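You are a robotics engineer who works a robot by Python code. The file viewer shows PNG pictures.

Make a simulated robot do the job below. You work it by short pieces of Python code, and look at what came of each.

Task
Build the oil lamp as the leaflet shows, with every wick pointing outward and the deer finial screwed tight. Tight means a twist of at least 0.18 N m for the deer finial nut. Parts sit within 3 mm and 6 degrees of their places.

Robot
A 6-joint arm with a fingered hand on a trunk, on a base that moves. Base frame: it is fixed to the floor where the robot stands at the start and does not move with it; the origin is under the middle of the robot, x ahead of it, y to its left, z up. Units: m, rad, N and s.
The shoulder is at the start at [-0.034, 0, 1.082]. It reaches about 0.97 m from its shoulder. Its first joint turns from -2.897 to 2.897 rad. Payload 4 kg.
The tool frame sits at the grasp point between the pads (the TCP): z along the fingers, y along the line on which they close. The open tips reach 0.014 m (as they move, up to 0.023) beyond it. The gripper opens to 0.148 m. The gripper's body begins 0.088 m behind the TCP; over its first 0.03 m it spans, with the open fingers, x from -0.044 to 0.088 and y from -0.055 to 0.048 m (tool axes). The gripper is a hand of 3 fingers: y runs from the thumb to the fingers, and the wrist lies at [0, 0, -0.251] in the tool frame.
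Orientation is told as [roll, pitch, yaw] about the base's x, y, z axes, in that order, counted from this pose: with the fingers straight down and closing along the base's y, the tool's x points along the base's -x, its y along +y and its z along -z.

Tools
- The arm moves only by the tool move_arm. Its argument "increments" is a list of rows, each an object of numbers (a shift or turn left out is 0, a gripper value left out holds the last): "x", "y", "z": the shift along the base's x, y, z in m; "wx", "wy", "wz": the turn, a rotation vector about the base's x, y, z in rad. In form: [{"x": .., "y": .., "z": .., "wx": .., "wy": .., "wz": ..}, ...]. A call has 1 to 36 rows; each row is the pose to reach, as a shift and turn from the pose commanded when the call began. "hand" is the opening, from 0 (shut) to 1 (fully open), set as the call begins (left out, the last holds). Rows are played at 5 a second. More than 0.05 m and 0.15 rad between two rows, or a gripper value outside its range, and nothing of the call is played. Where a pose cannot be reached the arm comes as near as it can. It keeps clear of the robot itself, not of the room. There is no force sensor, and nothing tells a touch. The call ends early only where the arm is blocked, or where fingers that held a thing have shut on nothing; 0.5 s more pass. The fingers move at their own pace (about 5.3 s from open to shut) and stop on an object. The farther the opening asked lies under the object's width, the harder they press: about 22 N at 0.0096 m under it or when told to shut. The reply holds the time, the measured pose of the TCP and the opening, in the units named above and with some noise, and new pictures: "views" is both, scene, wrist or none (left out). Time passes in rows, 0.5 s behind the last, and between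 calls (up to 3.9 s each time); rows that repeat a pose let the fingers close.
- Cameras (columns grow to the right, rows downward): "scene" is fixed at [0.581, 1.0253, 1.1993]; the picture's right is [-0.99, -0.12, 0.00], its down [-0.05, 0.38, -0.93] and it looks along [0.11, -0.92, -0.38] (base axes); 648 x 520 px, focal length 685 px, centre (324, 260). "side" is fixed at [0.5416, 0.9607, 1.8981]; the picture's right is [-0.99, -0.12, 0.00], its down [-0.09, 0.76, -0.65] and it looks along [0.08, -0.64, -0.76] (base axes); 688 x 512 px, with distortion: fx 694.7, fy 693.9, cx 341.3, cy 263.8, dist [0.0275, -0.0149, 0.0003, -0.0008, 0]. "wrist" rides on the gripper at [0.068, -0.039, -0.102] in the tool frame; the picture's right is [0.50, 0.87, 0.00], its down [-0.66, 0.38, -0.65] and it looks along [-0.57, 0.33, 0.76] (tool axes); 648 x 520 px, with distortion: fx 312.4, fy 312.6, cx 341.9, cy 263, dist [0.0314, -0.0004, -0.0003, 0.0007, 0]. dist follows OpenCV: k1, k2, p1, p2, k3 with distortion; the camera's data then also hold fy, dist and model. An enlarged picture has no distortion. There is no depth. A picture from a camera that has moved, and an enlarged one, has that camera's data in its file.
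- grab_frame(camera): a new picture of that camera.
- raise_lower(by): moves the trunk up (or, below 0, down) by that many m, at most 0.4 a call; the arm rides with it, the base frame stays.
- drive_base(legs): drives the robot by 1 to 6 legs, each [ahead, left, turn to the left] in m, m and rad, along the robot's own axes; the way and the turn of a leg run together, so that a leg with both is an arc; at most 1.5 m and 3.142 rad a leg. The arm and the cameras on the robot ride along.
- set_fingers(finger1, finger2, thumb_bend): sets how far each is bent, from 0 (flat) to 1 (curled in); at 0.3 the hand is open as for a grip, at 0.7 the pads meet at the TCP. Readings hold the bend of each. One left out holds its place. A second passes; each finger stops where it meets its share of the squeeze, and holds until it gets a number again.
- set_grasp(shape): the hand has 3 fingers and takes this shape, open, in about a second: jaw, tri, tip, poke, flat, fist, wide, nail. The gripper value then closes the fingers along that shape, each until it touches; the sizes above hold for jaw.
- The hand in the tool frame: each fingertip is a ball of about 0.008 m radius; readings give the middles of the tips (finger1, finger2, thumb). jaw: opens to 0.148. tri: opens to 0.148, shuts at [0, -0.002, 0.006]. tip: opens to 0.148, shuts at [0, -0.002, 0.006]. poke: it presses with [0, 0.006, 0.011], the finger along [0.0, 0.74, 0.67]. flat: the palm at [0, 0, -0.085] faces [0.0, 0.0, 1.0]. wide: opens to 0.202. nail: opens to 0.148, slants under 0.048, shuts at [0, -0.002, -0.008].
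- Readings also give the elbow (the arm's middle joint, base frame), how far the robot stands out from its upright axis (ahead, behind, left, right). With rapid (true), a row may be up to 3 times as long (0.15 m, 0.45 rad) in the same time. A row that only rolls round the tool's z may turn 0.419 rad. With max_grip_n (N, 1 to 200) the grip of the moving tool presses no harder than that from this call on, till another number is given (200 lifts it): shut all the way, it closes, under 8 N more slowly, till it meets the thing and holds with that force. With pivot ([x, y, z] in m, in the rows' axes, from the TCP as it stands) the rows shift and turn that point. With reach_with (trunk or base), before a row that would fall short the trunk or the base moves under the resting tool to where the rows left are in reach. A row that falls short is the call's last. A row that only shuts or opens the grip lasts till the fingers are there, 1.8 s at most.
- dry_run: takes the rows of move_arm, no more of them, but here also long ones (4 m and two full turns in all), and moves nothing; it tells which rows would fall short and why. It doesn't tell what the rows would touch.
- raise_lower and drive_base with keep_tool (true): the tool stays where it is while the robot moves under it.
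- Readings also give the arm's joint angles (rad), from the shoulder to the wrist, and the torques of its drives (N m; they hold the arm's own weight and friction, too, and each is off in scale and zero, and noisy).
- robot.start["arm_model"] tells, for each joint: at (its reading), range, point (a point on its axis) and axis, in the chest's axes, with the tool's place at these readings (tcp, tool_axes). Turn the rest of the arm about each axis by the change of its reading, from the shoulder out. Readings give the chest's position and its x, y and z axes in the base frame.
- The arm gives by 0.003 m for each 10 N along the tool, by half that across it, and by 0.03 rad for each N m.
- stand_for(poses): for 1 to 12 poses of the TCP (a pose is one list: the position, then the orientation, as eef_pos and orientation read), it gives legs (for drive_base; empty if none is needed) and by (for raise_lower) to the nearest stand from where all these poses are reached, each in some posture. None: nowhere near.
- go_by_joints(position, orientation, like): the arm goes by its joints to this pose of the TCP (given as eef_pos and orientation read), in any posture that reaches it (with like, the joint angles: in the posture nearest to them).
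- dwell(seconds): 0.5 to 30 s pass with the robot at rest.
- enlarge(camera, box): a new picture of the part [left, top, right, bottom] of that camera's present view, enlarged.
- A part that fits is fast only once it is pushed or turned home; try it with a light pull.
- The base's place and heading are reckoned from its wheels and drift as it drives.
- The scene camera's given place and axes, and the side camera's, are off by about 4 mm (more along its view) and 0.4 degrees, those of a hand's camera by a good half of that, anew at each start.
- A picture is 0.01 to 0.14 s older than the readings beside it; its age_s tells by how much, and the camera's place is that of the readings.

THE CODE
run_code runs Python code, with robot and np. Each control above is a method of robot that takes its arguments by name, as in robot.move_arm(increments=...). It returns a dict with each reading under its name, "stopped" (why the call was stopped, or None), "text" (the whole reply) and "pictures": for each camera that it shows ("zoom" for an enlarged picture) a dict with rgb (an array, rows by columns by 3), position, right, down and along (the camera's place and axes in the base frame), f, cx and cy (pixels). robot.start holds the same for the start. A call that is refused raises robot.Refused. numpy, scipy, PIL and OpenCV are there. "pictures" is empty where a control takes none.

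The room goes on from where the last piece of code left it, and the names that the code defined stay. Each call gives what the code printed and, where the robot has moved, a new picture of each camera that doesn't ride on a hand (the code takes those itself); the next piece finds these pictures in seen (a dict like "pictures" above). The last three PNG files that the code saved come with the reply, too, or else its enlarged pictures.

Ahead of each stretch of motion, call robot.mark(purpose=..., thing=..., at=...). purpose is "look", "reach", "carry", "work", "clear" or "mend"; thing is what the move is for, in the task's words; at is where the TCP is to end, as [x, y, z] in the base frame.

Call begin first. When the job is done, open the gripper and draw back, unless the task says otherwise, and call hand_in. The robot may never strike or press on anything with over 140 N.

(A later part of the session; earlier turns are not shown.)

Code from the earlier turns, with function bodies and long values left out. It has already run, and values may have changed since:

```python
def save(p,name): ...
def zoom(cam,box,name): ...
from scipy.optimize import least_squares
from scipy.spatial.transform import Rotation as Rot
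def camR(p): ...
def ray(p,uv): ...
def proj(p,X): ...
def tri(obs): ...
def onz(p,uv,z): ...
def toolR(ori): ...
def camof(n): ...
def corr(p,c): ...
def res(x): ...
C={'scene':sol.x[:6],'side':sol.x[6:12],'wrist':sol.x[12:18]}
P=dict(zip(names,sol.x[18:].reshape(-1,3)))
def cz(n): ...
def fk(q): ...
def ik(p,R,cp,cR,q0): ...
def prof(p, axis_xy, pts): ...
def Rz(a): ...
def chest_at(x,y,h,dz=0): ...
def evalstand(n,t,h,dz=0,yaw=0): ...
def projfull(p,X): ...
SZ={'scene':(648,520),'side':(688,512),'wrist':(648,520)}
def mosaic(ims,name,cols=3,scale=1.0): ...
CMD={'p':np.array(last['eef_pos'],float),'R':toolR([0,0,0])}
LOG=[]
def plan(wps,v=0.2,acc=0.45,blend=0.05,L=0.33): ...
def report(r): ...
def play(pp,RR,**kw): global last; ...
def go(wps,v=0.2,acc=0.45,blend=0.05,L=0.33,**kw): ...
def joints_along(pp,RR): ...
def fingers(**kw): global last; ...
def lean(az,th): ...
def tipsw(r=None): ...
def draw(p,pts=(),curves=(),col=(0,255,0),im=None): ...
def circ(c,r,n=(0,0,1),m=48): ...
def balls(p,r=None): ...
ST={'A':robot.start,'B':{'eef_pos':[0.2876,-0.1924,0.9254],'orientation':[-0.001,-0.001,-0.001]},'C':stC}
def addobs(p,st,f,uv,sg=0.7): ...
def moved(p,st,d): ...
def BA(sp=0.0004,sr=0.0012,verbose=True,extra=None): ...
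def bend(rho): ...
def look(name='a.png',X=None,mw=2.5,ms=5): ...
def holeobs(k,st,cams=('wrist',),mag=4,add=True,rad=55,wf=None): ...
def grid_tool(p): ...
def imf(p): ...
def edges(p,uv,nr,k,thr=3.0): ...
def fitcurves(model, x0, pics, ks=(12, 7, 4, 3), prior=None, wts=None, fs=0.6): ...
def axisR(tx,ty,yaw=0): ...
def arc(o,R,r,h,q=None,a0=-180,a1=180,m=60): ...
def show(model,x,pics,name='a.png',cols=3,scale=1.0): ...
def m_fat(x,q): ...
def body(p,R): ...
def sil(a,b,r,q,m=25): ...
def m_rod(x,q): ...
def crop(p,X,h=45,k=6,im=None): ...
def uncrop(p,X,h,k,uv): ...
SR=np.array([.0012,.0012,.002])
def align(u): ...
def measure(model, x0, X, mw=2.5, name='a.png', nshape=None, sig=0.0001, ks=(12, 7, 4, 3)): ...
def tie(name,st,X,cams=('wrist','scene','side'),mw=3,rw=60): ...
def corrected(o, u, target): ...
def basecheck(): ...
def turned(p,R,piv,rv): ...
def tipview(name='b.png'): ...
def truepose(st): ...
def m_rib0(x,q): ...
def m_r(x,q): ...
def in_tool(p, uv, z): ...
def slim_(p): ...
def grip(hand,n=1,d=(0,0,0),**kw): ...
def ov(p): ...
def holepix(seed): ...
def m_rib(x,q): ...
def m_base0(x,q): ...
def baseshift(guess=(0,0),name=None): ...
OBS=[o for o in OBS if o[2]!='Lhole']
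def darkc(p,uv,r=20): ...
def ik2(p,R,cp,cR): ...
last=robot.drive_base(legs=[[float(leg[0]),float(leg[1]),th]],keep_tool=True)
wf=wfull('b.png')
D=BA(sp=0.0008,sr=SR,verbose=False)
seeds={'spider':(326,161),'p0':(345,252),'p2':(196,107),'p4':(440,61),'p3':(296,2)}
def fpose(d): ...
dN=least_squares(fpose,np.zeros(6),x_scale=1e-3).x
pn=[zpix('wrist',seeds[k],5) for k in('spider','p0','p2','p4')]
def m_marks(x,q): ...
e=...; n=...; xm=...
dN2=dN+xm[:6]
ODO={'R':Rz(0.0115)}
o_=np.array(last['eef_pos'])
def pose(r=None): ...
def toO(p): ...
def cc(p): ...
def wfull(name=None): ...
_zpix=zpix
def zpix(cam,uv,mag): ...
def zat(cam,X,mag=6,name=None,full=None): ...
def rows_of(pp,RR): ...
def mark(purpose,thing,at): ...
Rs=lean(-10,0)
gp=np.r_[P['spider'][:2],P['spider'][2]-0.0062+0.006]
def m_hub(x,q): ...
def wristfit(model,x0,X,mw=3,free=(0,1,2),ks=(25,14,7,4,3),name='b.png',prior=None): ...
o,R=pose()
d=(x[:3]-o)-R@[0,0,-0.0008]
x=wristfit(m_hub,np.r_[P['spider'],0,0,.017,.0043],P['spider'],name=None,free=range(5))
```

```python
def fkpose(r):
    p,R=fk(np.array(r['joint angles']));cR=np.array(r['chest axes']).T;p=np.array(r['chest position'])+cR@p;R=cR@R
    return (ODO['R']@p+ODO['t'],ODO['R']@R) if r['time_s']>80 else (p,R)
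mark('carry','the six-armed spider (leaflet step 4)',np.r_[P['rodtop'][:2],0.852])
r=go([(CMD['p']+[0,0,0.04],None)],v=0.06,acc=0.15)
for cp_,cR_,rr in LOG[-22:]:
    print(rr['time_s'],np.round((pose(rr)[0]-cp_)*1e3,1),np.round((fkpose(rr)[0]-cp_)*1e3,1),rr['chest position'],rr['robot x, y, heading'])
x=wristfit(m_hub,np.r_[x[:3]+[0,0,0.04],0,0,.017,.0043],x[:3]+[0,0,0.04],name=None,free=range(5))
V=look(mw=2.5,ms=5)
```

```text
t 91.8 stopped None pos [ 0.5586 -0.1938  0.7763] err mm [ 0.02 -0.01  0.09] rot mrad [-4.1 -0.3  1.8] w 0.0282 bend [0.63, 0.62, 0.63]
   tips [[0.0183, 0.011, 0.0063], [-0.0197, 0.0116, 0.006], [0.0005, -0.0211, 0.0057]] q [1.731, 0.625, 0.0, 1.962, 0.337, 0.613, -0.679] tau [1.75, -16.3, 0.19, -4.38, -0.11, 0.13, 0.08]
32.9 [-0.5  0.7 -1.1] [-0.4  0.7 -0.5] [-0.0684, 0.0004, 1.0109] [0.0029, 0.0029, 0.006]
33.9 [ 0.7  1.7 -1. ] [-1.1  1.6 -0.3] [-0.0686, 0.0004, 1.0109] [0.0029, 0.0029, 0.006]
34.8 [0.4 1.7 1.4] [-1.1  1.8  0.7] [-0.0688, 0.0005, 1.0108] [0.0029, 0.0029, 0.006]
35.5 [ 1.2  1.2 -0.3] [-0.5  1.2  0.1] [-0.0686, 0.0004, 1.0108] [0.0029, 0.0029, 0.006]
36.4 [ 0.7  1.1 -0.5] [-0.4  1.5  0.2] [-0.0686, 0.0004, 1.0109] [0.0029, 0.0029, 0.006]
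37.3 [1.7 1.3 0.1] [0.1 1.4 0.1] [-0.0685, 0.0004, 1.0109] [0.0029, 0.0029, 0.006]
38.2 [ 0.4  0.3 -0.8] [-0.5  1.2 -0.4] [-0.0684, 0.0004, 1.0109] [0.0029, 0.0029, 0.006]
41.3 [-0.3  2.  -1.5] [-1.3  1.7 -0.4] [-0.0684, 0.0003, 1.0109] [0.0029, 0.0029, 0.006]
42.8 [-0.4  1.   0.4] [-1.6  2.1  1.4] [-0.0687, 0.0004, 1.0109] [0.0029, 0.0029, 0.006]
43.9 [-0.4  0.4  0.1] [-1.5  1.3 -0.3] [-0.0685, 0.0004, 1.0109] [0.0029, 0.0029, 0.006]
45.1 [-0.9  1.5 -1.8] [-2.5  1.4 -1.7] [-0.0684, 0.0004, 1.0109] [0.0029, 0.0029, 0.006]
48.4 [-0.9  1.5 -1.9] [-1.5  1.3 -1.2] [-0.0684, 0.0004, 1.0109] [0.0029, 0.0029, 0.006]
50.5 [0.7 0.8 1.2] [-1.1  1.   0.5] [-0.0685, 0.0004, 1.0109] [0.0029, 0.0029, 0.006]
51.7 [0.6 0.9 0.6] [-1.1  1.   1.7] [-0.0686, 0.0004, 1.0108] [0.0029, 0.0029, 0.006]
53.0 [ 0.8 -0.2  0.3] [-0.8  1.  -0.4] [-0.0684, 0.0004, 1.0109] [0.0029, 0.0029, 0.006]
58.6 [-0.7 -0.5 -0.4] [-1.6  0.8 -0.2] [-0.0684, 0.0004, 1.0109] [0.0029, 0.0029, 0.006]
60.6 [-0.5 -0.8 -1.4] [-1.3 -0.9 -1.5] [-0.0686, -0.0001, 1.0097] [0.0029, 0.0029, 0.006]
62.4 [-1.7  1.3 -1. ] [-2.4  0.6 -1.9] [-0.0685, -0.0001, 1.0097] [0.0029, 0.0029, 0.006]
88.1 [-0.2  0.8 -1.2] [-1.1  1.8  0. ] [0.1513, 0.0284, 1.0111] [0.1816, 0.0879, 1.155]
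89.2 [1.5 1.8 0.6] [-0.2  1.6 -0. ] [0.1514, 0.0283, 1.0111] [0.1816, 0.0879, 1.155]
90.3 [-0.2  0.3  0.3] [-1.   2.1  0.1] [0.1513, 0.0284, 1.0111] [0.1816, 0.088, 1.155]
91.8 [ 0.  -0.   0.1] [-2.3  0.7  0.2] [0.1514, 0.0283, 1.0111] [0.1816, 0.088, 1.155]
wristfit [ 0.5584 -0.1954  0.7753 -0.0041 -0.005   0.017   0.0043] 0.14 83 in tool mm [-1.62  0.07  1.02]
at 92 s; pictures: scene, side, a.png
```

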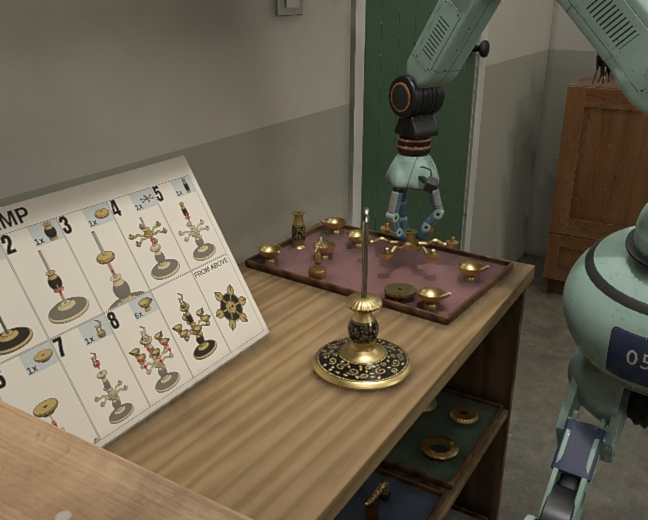

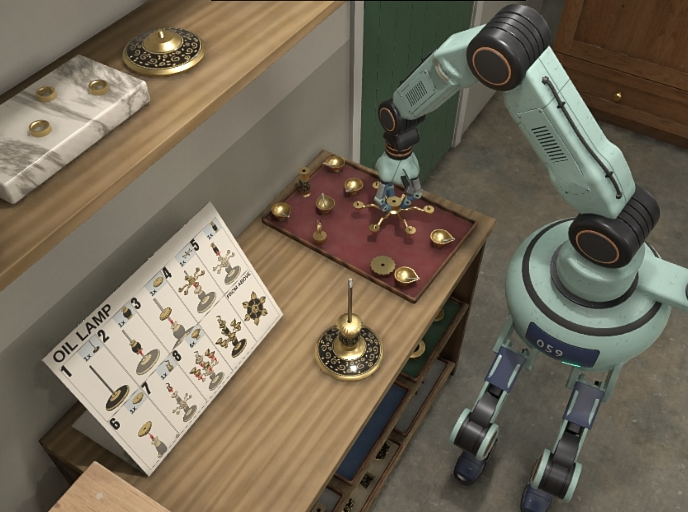

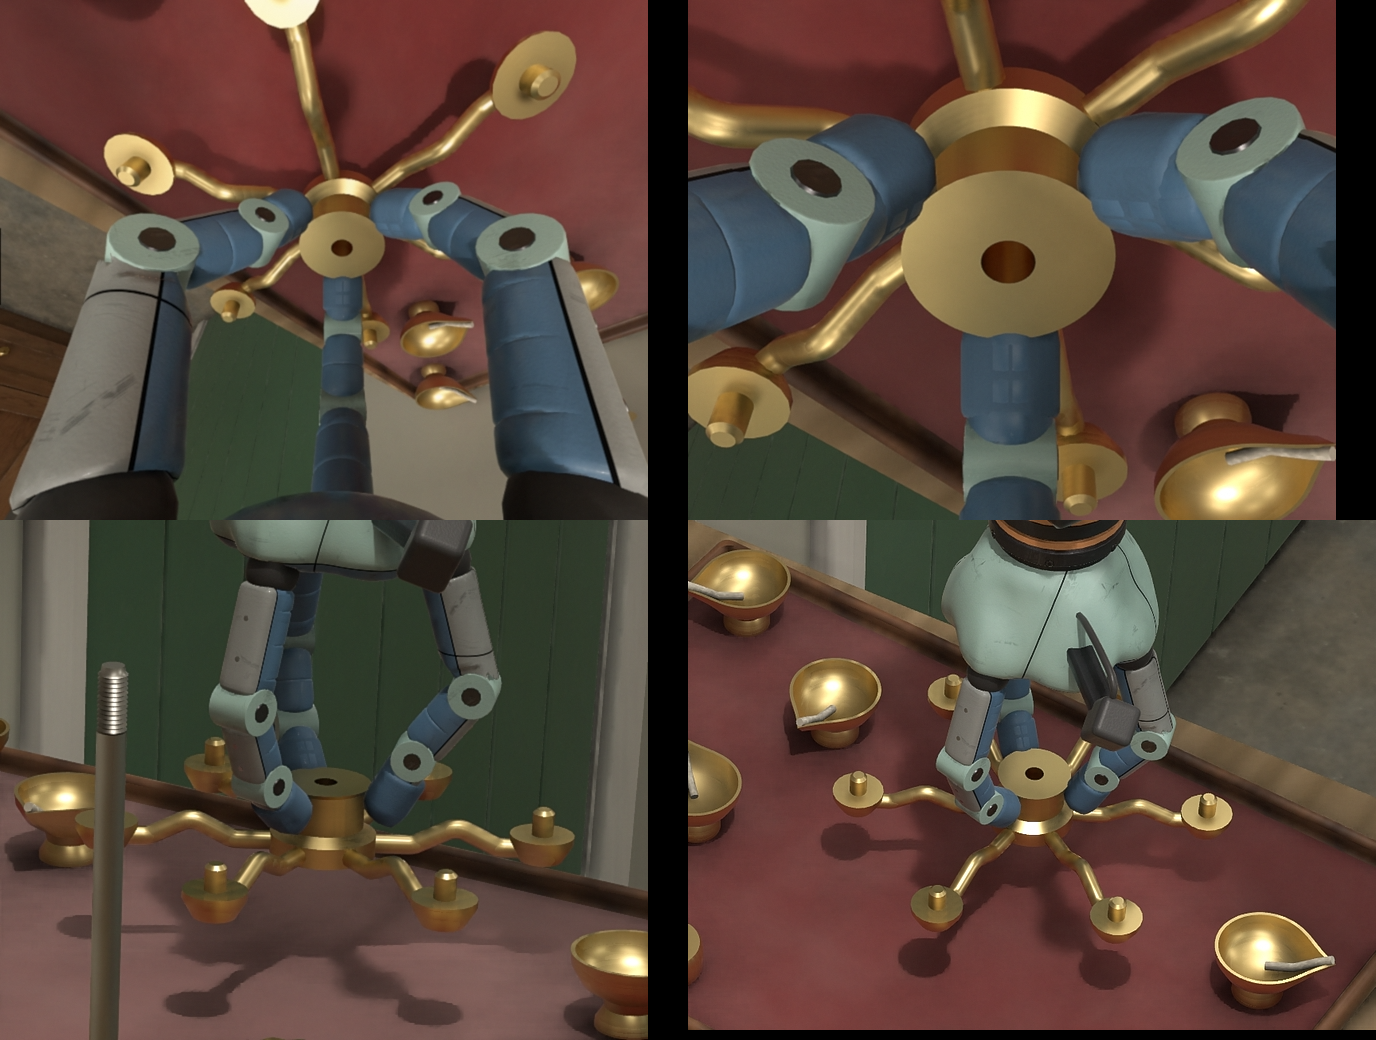

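```python
ca=np.arccos(0.7568);MR=np.array([[0.5,np.sqrt(.75),0],[-np.cos(ca)*np.sqrt(.75),np.cos(ca)*.5,-np.sin(ca)],[-np.sin(ca)*np.sqrt(.75),np.sin(ca)*.5,np.cos(ca)]]).T;MT=np.array([0.0682,-0.0394,-0.102])
seen_={}
for p,st,k,uv,sg in OBS:
    if p['cam']=='wrist' and st not in 'M':
        o,R=pose(ST[st]);seen_[(st,tuple(p['position']))]=np.r_[R.T@(p['position']-o)-MT,Rot.from_matrix(R.T@camR(p)@MR.T).as_rotvec()]*1e3
for k,v in seen_.items():print(k[0],np.round(v,1))
def oncmd(p):
    p['raw']=(np.array(p['position']),camR(p));p['position']=CMD['p']+CMD['R']@MT;p['right'],p['down'],p['along']=(CMD['R']@MR).T;p['odo']=False;return p
def wfull(name=None):
    p=robot.grab_frame(camera='wrist')['pictures']['wrist'];p['cam']='wrist'
    if name: save(p,name)
    return oncmd(p)
def zpix(cam,uv,mag):
    p=_zpix(cam,uv,mag);return oncmd(p) if cam=='wrist' else p
def wristfit(model,x0,X,mw=3,free=(0,1,2),ks=(25,14,7,4,3),name='b.png',prior=None):
    p=zat('wrist',X,mw);x0=np.array(x0,float);free=list(free)
    def m(y,q):
        x=x0.copy();x[free]=y;return model(x,q)
    y,e,n=fitcurves(m,x0[free],[p],ks=ks,prior=prior);x=x0.copy();x[free]=y
    if name: show(m,y,[p],name,1)
    print('wristfit',x,round(e,2),n,'in tool mm',np.round(CMD['R'].T@(x[:3]-CMD['p'])*1e3,2));return x
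x=wristfit(m_hub,np.r_[x[:3],0,0,.017,.0043],x[:3],name=None,free=range(5))
hold={'o':CMD['R'].T@(x[:3]-CMD['p']),'R':CMD['R'].T@axisR(*x[3:5])}
pins=np.array([P['p%d'%i] for i in range(5)])-P['spider'];PR=np.linalg.norm(pins[:,:2],axis=1).mean();PH=pins[:,2].mean();py=np.angle(np.exp(6j*np.arctan2(pins[:,1],pins[:,0])).mean())/6
HS=P['spider'][2]-(P['fat'][2]-0.0599);print(PR,PH,np.degrees(py),HS,np.linalg.norm(pins[:,:2],axis=1))
Rn=Rz(np.radians(5))@align(axisR(*x[3:5])[:,2])@CMD['R']
hov=P['rodtop']+[0,0,HS+0.008]-Rn@hold['o']
mid=np.r_[CMD['p'][:2]+(hov-CMD['p'])[:2]*0.4,hov[2]+0.02]
r=go([(mid,Rn),(hov,Rn)],v=0.18,acc=0.25,blend=0.10)
def m_spider(x,q):
    o=x[:3];R=axisR(*x[3:6]);cu=[arc(o,R,x[6],0),arc(o,R,x[7],0,m=30)]
    if q['cam']!='wrist':
        for i in range(6):
            c=o+R@[PR*np.cos(i*np.pi/3),PR*np.sin(i*np.pi/3),0];cu+=[arc(c,R,x[8],x[9],q,-140,140,30)]
    return cu
def measure(model,x0,X,mw=2.5,name='a.png',nshape=None,sig=1e-4,ks=(12,7,4,3),ms=(6,6),off=(0,0,0),Xw=None):
    pics=[zat('wrist',X if Xw is None else Xw,mw),zat('scene',X,ms[0]),zat('side',X,ms[1])];n=len(x0);x0=np.array(x0,float);off=np.array(off,float)
    def m(x,q):
        cu=model(x[:n],q);return [c-x[n:] for c in cu] if q['cam']=='wrist' else cu
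    def prior(x): return np.r_[(x[n:]-off)/0.003,(x[n-nshape:n]-x0[n-nshape:])/sig if nshape else []]
    x,e,k=fitcurves(m,np.r_[x0,off],pics,ks=ks,prior=prior);show(m,x,pics,name,2);print('fit',x[:n],'true-cmd mm',np.round(x[n:]*1e3,2),round(e,2),k)
    global OFF,PICS;OFF=x[n:];PICS=pics;return x[:n]
x=measure(m_spider,np.r_[CMD['p']+CMD['R']@hold['o'],0,0,py+np.radians(5),.017,.0043,.012,PH-0.010],P['rodtop']+[0,0,0.025],nshape=4,ks=(14,8,5,3),ms=(3.9,4.8),sig=3e-4)
u=axisR(*x[3:5])[:,2];bot=x[:3]-u*HS;print('bottom - rod tip, mm',(bot-P['rodtop'])*1e3,'tilt deg',np.degrees(x[3:6]))
```

```text
A [ 0.4  0.  -0.  -1.7  0.9 -0.3]
B [-0.1  0.7  0.4 -0.7  0.3 -1.1]
C [ 1.1 -0.9  1.1  1.8 -0.6 -0.1]
D [-1.5 -0.6  0.6  0.2 -0.1 -1.3]
E [ 2.  -0.  -1.4 -1.7  0.8 -1.4]
F [ 0.7  0.7  0.8 -0.1 -0.9  1.3]
G [ 1.1  0.5 -1.3  0.6 -1.9  2. ]
H [ 0.  -1.8  0.3 -1.2 -1.8  0.5]
I [ 1.5  0.6  1.2 -0.3 -1.5 -1.2]
J [ 1.3 -0.1  0.8 -0.5 -1.6 -2. ]
K [-0.6 -0.5  0.6 -1.6  0.3 -1.1]
wristfit [ 0.5594 -0.1952  0.7758 -0.0035 -0.0088  0.017   0.0043] 0.14 82 in tool mm [-1.26  1.06  0.38]
0.08191869154327622 -0.008457758926890402 0.5914601537671668 0.027931755763057176 [0.0818 0.0824 0.0818 0.0818 0.0818]
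t 95.5 stopped None pos [0.6201 0.1772 0.9713] err mm [ 1.52 -1.62 -0.17] rot mrad [0.3 0.1 4.6] w 0.0282 bend [0.63, 0.62, 0.63]
   tips [[0.0175, 0.0108, 0.0067], [-0.0197, 0.0116, 0.006], [0.0004, -0.0218, 0.0066]] q [0.974, 0.188, 0.0, 1.754, 0.171, 1.1, 0.202] tau [1.39, -13.42, -0.24, -6.04, 0.03, 0.1, -0.02]
fit [ 0.6188  0.175   0.9698 -0.0073  0.0002  0.103   0.017   0.0043  0.0119 -0.018 ] true-cmd mm [-0.53 -2.03 -1.03] 0.15 550
bottom - rod tip, mm [-0.5839 -2.4285  6.6539] tilt deg [-0.4188  0.0095  5.9043]
at 96 s; pictures: scene, side, a.png
```

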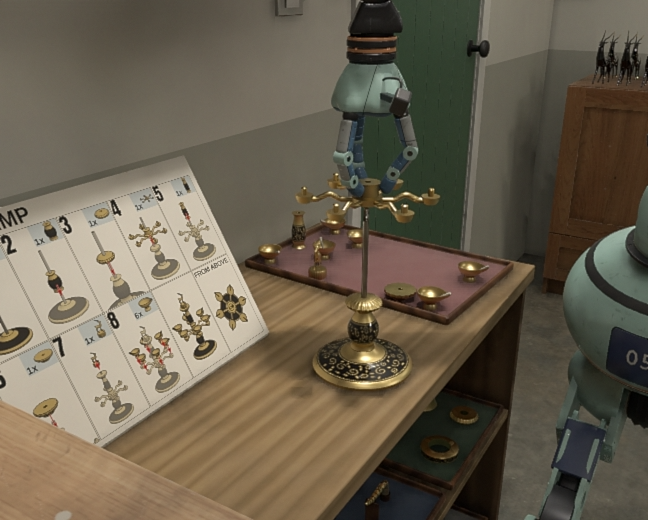

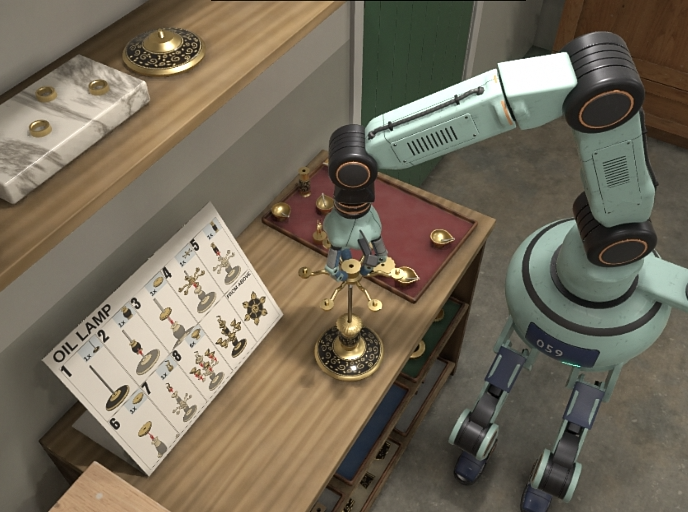

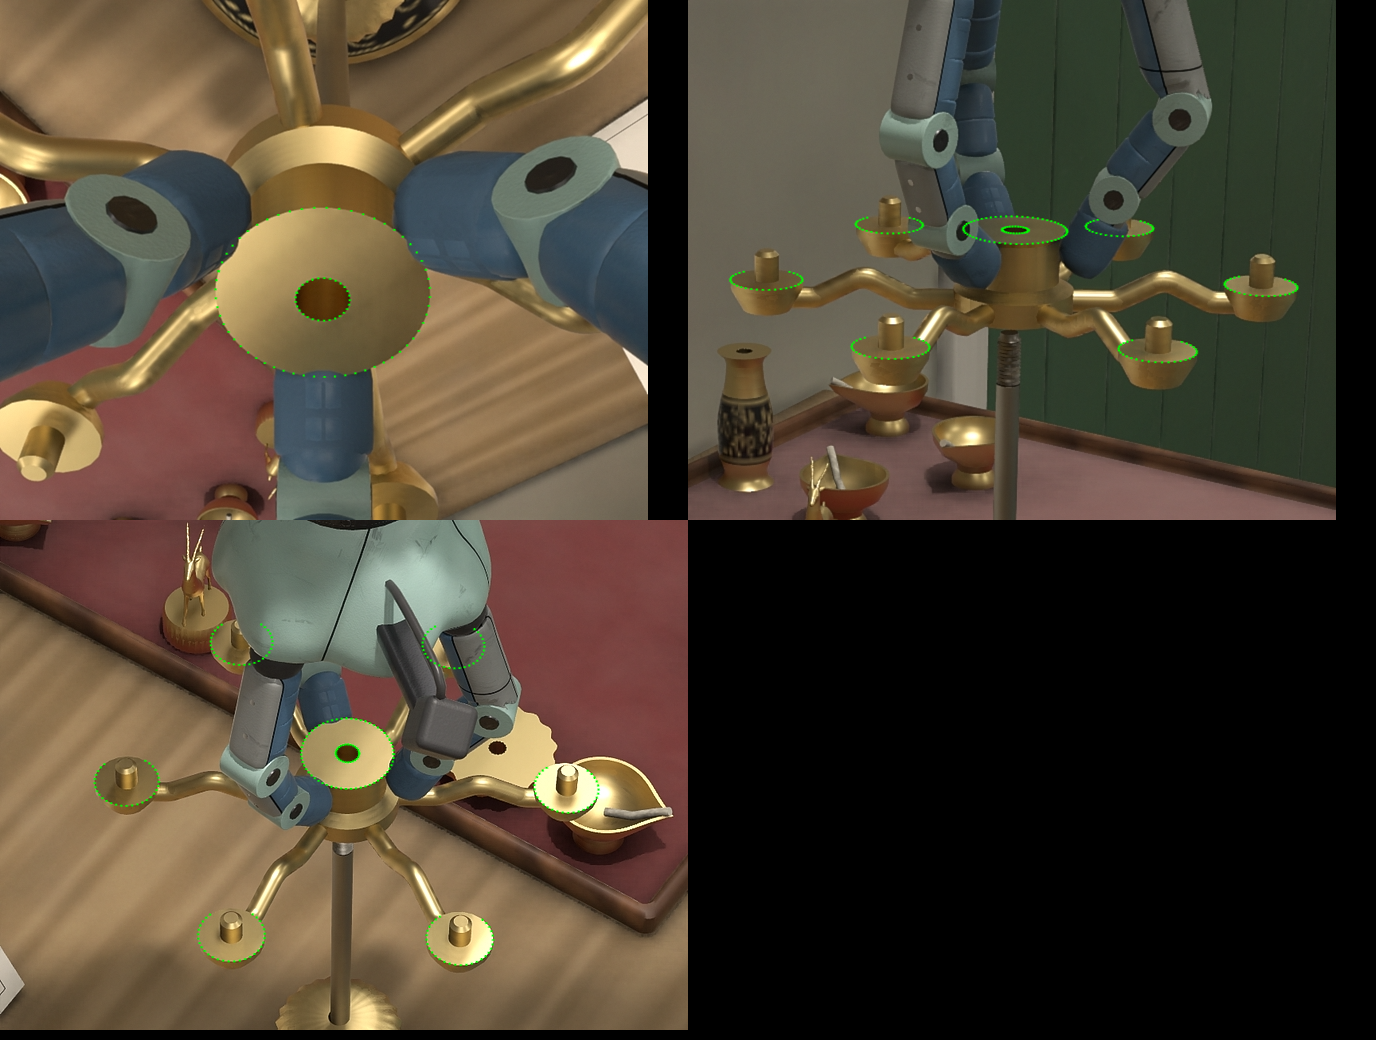

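```python
p1,R1=corrected(bot,u,P['rodtop']+[0,0,0.002]);dd=p1-CMD['p']
r=go([(p1,R1)],v=0.015)
x=measure(m_spider,np.r_[x[:3]+dd,0,0,x[5:]],P['rodtop']+[0,0,0.02],nshape=4,ks=(8,5,3),ms=(3.9,4.8),off=OFF)
u=axisR(*x[3:5])[:,2];bot=x[:3]-u*HS;err=bot-P['rodtop'];print('bottom - rod tip, mm',err*1e3,'tilt deg',np.degrees(x[3:6]))
if np.linalg.norm(err[:2])<0.0011:
    dd=np.r_[-err[:2]*0.7,-0.016]
    r=go([(CMD['p']+dd*[1,1,0.1],None,0.015),(CMD['p']+dd,None,0.02)],blend=0.001)
    x=measure(m_spider,np.r_[x[:3]+dd,0,0,x[5:]],P['rodtop']+[0,0,0.005],nshape=4,ks=(8,5,3),ms=(3.9,4.8),off=OFF)
    u=axisR(*x[3:5])[:,2];bot=x[:3]-u*HS;err=bot-P['rodtop'];print('bottom - rod tip, mm',err*1e3,'tilt deg',np.degrees(x[3:6]))
```

```text
t 96.2 stopped None pos [0.619  0.1804 0.9664] err mm [-0.42 -0.86 -0.42] rot mrad [-0.1  0.9  2.5] w 0.0288 bend [0.63, 0.62, 0.63]
   tips [[0.0184, 0.0104, 0.0044], [-0.0203, 0.0115, 0.0049], [0.0004, -0.0218, 0.0066]] q [0.967, 0.197, 0.0, 1.756, 0.173, 1.096, 0.206] tau [1.06, -13.5, -0.18, -6.1, -0.07, 0.04, 0.02]
fit [ 0.6175  0.1785  0.9656 -0.011   0.0026  0.1094  0.017   0.0043  0.0119 -0.018 ] true-cmd mm [-2.02 -1.14 -0.85] 0.14 546
bottom - rod tip, mm [-1.7618  1.0444  2.4611] tilt deg [-0.6283  0.149   6.2667]
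at 96 s; pictures: scene, side, a.png
```

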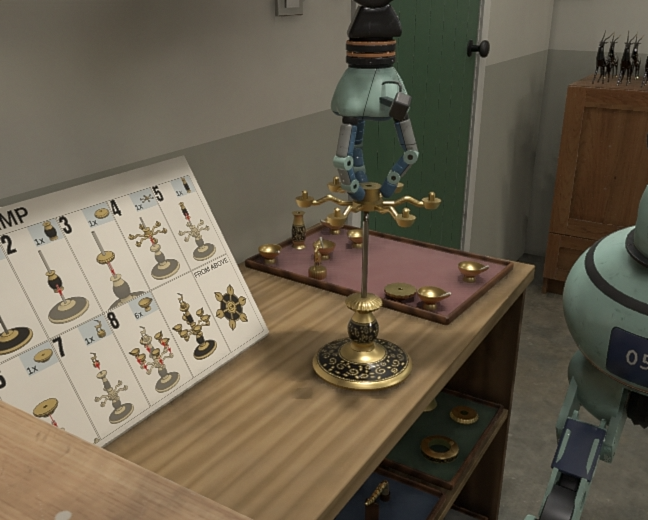

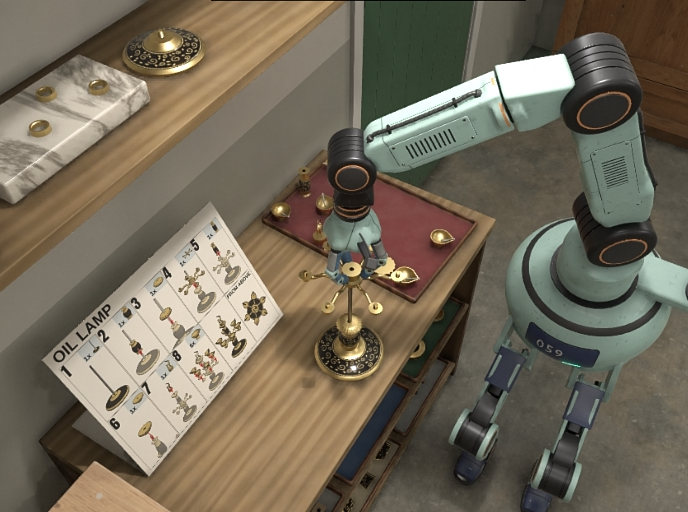

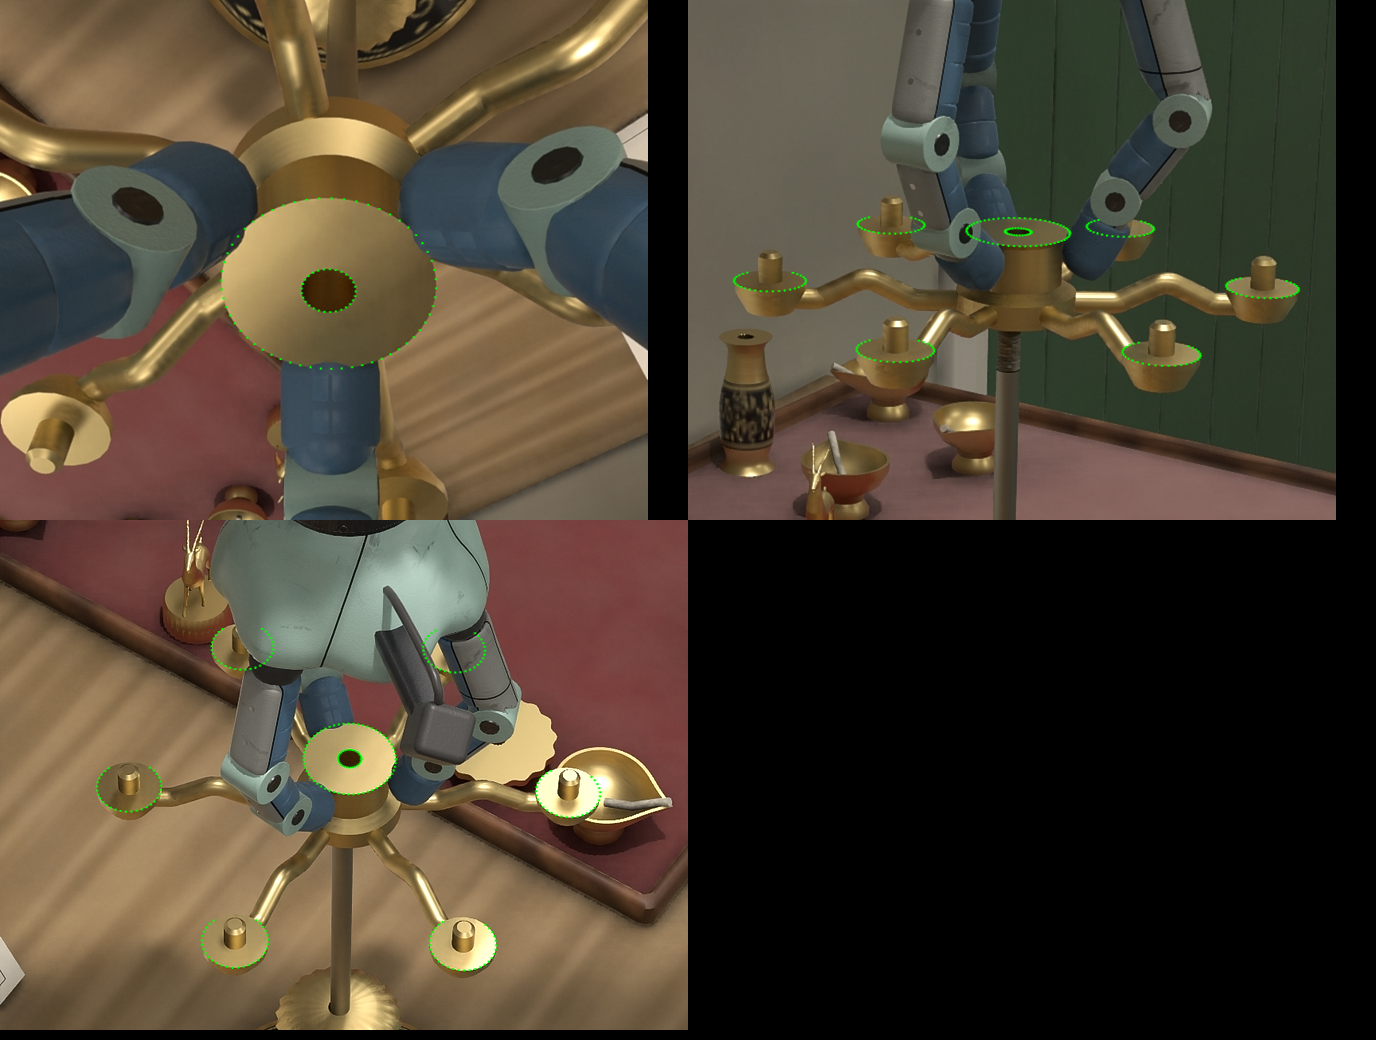

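```python
def meas_spider(dd):
    global x,err
    x=measure(m_spider,np.r_[x[:3]+dd,x[3:]],x[:3]+dd-[0,0,0.012],nshape=4,ks=(8,5,3),ms=(3.9,4.8),off=OFF)
    u=axisR(*x[3:5])[:,2];err=x[:3]-u*HS-P['rodtop'];print('bottom - rod tip, mm',err*1e3,'tilt deg',np.degrees(x[3:6]))
dd=np.r_[-err[:2],-0.001];r=go([(CMD['p']+dd,None)],v=0.01);meas_spider(dd)
if np.linalg.norm(err[:2])<0.0011:
    dd=np.r_[-err[:2]*0.6,-0.012]
    r=go([(CMD['p']+dd*[1,1,0.1],None,0.015),(CMD['p']+dd,None,0.015)],blend=0.001);meas_spider(dd)
```

```text
t 97.1 stopped None pos [0.62   0.1802 0.9656] err mm [-1.18 -0.   -0.22] rot mrad [-0.1  0.9  2.5] w 0.0288 bend [0.63, 0.62, 0.63]
   tips [[0.0196, 0.0103, 0.0041], [-0.0203, 0.0115, 0.0049], [0.0004, -0.0218, 0.0066]] q [0.97, 0.204, 0.0, 1.747, 0.175, 1.098, 0.204] tau [1.34, -13.89, -0.28, -6.18, -0.11, 0.02, -0.04]
fit [ 0.6203  0.1779  0.9649 -0.0105  0.0027  0.109   0.017   0.0043  0.0119 -0.018 ] true-cmd mm [-1.02 -0.73 -0.48] 0.14 542
bottom - rod tip, mm [1.0004 0.3658 1.7528] tilt deg [-0.6007  0.1543  6.2475]
t 98.4 stopped None pos [0.6196 0.1808 0.952 ] err mm [-0.99  0.81 -1.82] rot mrad [-0.3 -1.1  2.5] w 0.0291 bend [0.63, 0.62, 0.63]
   tips [[0.0182, 0.0107, 0.0048], [-0.0203, 0.0115, 0.0049], [0.0004, -0.0218, 0.0066]] q [0.962, 0.213, 0.0, 1.773, 0.175, 1.059, 0.206] tau [-0.16, -13.85, -0.39, -5.81, 0.4, 0.36, 0.06]
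fit [ 0.6188  0.1783  0.9516 -0.0193  0.0115  0.1085  0.017   0.0043  0.012  -0.018 ] true-cmd mm [-1.95  0.02 -1.78] 0.15 552
bottom - rod tip, mm [ -0.2579   0.5259 -11.4581] tilt deg [-1.1058  0.6574  6.2149]
at 98 s; pictures: scene, side, a.png
```

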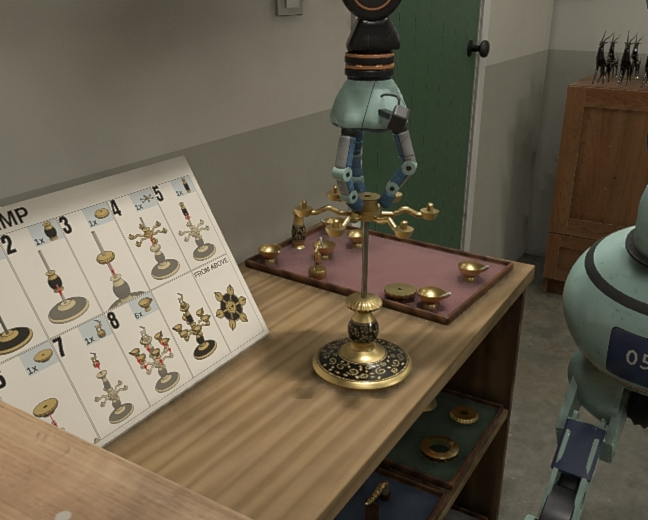

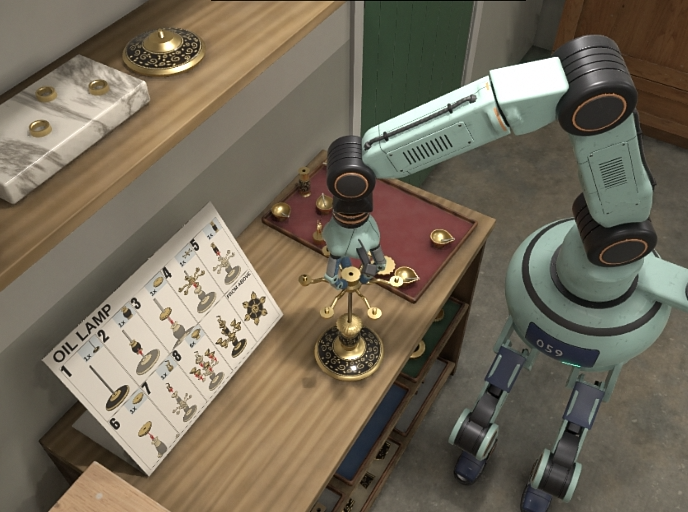

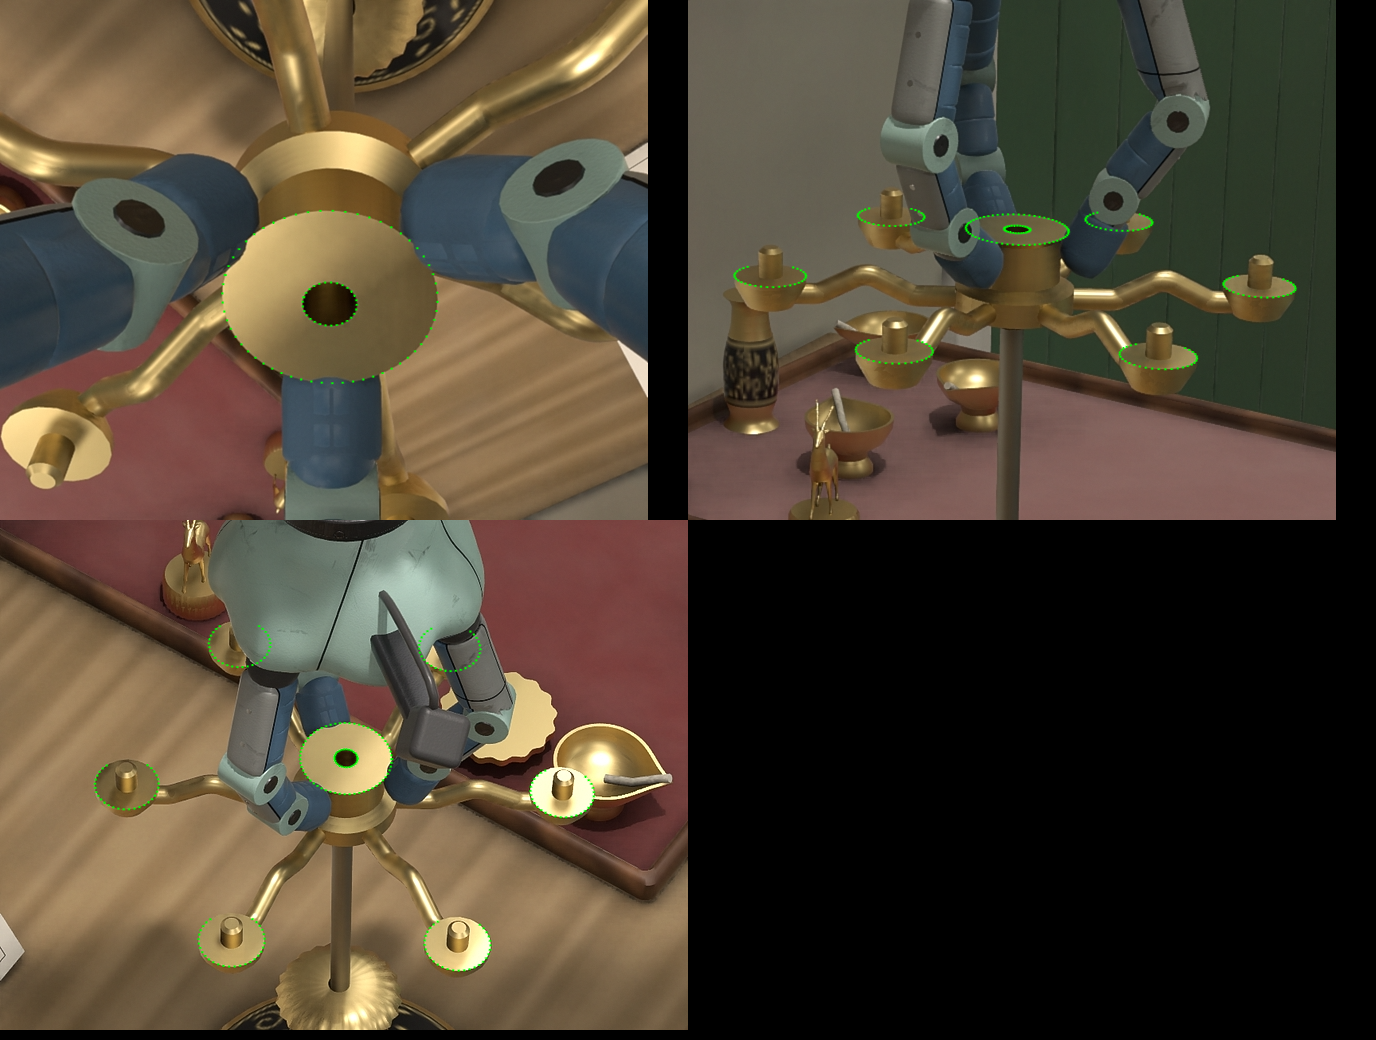

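```python
dd=np.array([0.0006,-0.0011,-0.1003])
r=go([(CMD['p']+dd*[1,1,0.08],None,0.03),(CMD['p']+dd,None,0.06)],blend=0.001)
x[:2]=P['rodtop'][:2];x[3:5]=0;meas_spider(dd*[0,0,1])
bs=baseshift()
```

```text
t 100.9 stopped None pos [0.6201 0.1797 0.8528] err mm [-1.07  0.82 -0.72] rot mrad [1.8 0.7 2.5] w 0.0297 bend [0.63, 0.62, 0.62]
   tips [[0.0191, 0.0095, 0.0048], [-0.0203, 0.0115, 0.0049], [0.0002, -0.023, 0.0067]] q [0.934, 0.351, 0.0, 1.883, 0.211, 0.815, 0.173] tau [1.98, -14.23, -0.07, -5.0, -0.62, 0.1, 0.03]
fit [ 0.6194  0.1772  0.8534 -0.0194 -0.0026  0.1152  0.017   0.0044  0.012  -0.018 ] true-cmd mm [-1.18 -0.29  0.06] 0.15 510
bottom - rod tip, mm [   0.3725   -0.1439 -109.7418] tilt deg [-1.11   -0.1499  6.5994]
base shift mm [-0.03 -0.01] 0.3 320
at 101 s; pictures: scene, side, a.png
```

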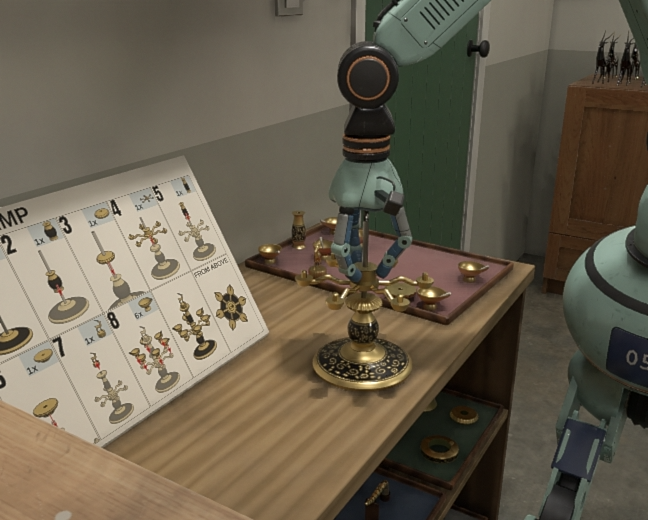

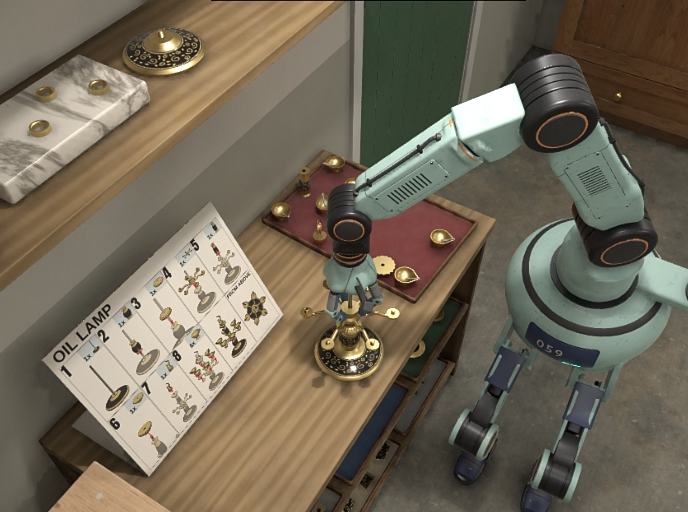

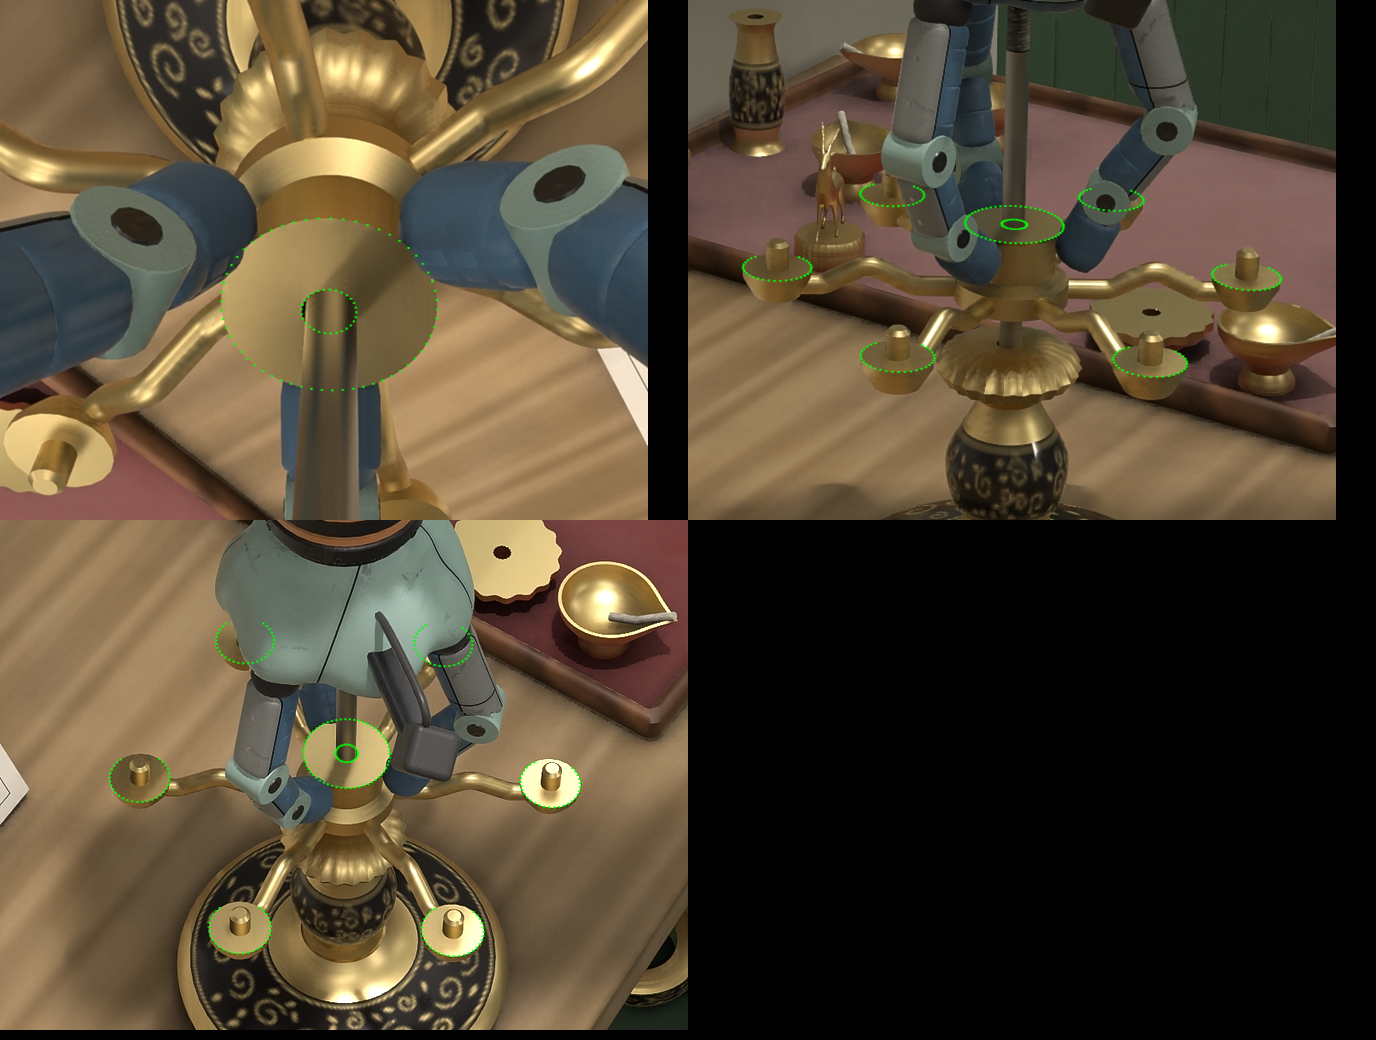

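```python
mark('clear','the six-armed spider (leaflet step 4)',np.r_[CMD['p'][:2],0.98])
r=grip(0.32,1)
meas_spider(np.array([0,0,-0.0178]));xsp=x.copy()
w1=zpix('scene',(270,130),3.5);w2=zpix('side',(270,120),3.2);mosaic([w1,w2],'b.png',2)
```

```text
t 102.0 stopped None pos [0.6213 0.178  0.8535] err mm [ 0.15 -0.87 -0.02] rot mrad [-0.1  0.9  2.5] w 0.0491 bend [0.58, 0.57, 0.56]
   tips [[0.027, 0.0154, 0.0054], [-0.0268, 0.0157, 0.0056], [-0.0006, -0.0322, 0.0064]] q [0.935, 0.353, 0.0, 1.881, 0.208, 0.813, 0.175] tau [0.85, -14.81, -0.07, -4.6, -0.03, 0.14, 0.03]
fit [ 0.6194  0.1775  0.8359 -0.0001  0.0001  0.1308  0.017   0.0044  0.012  -0.018 ] true-cmd mm [-1.   -1.28 -0.36] 0.13 506
bottom - rod tip, mm [  -0.1491    0.1076 -127.2087] tilt deg [-0.0039  0.0083  7.4926]
at 102 s; pictures: scene, side, a.png, b.png
```

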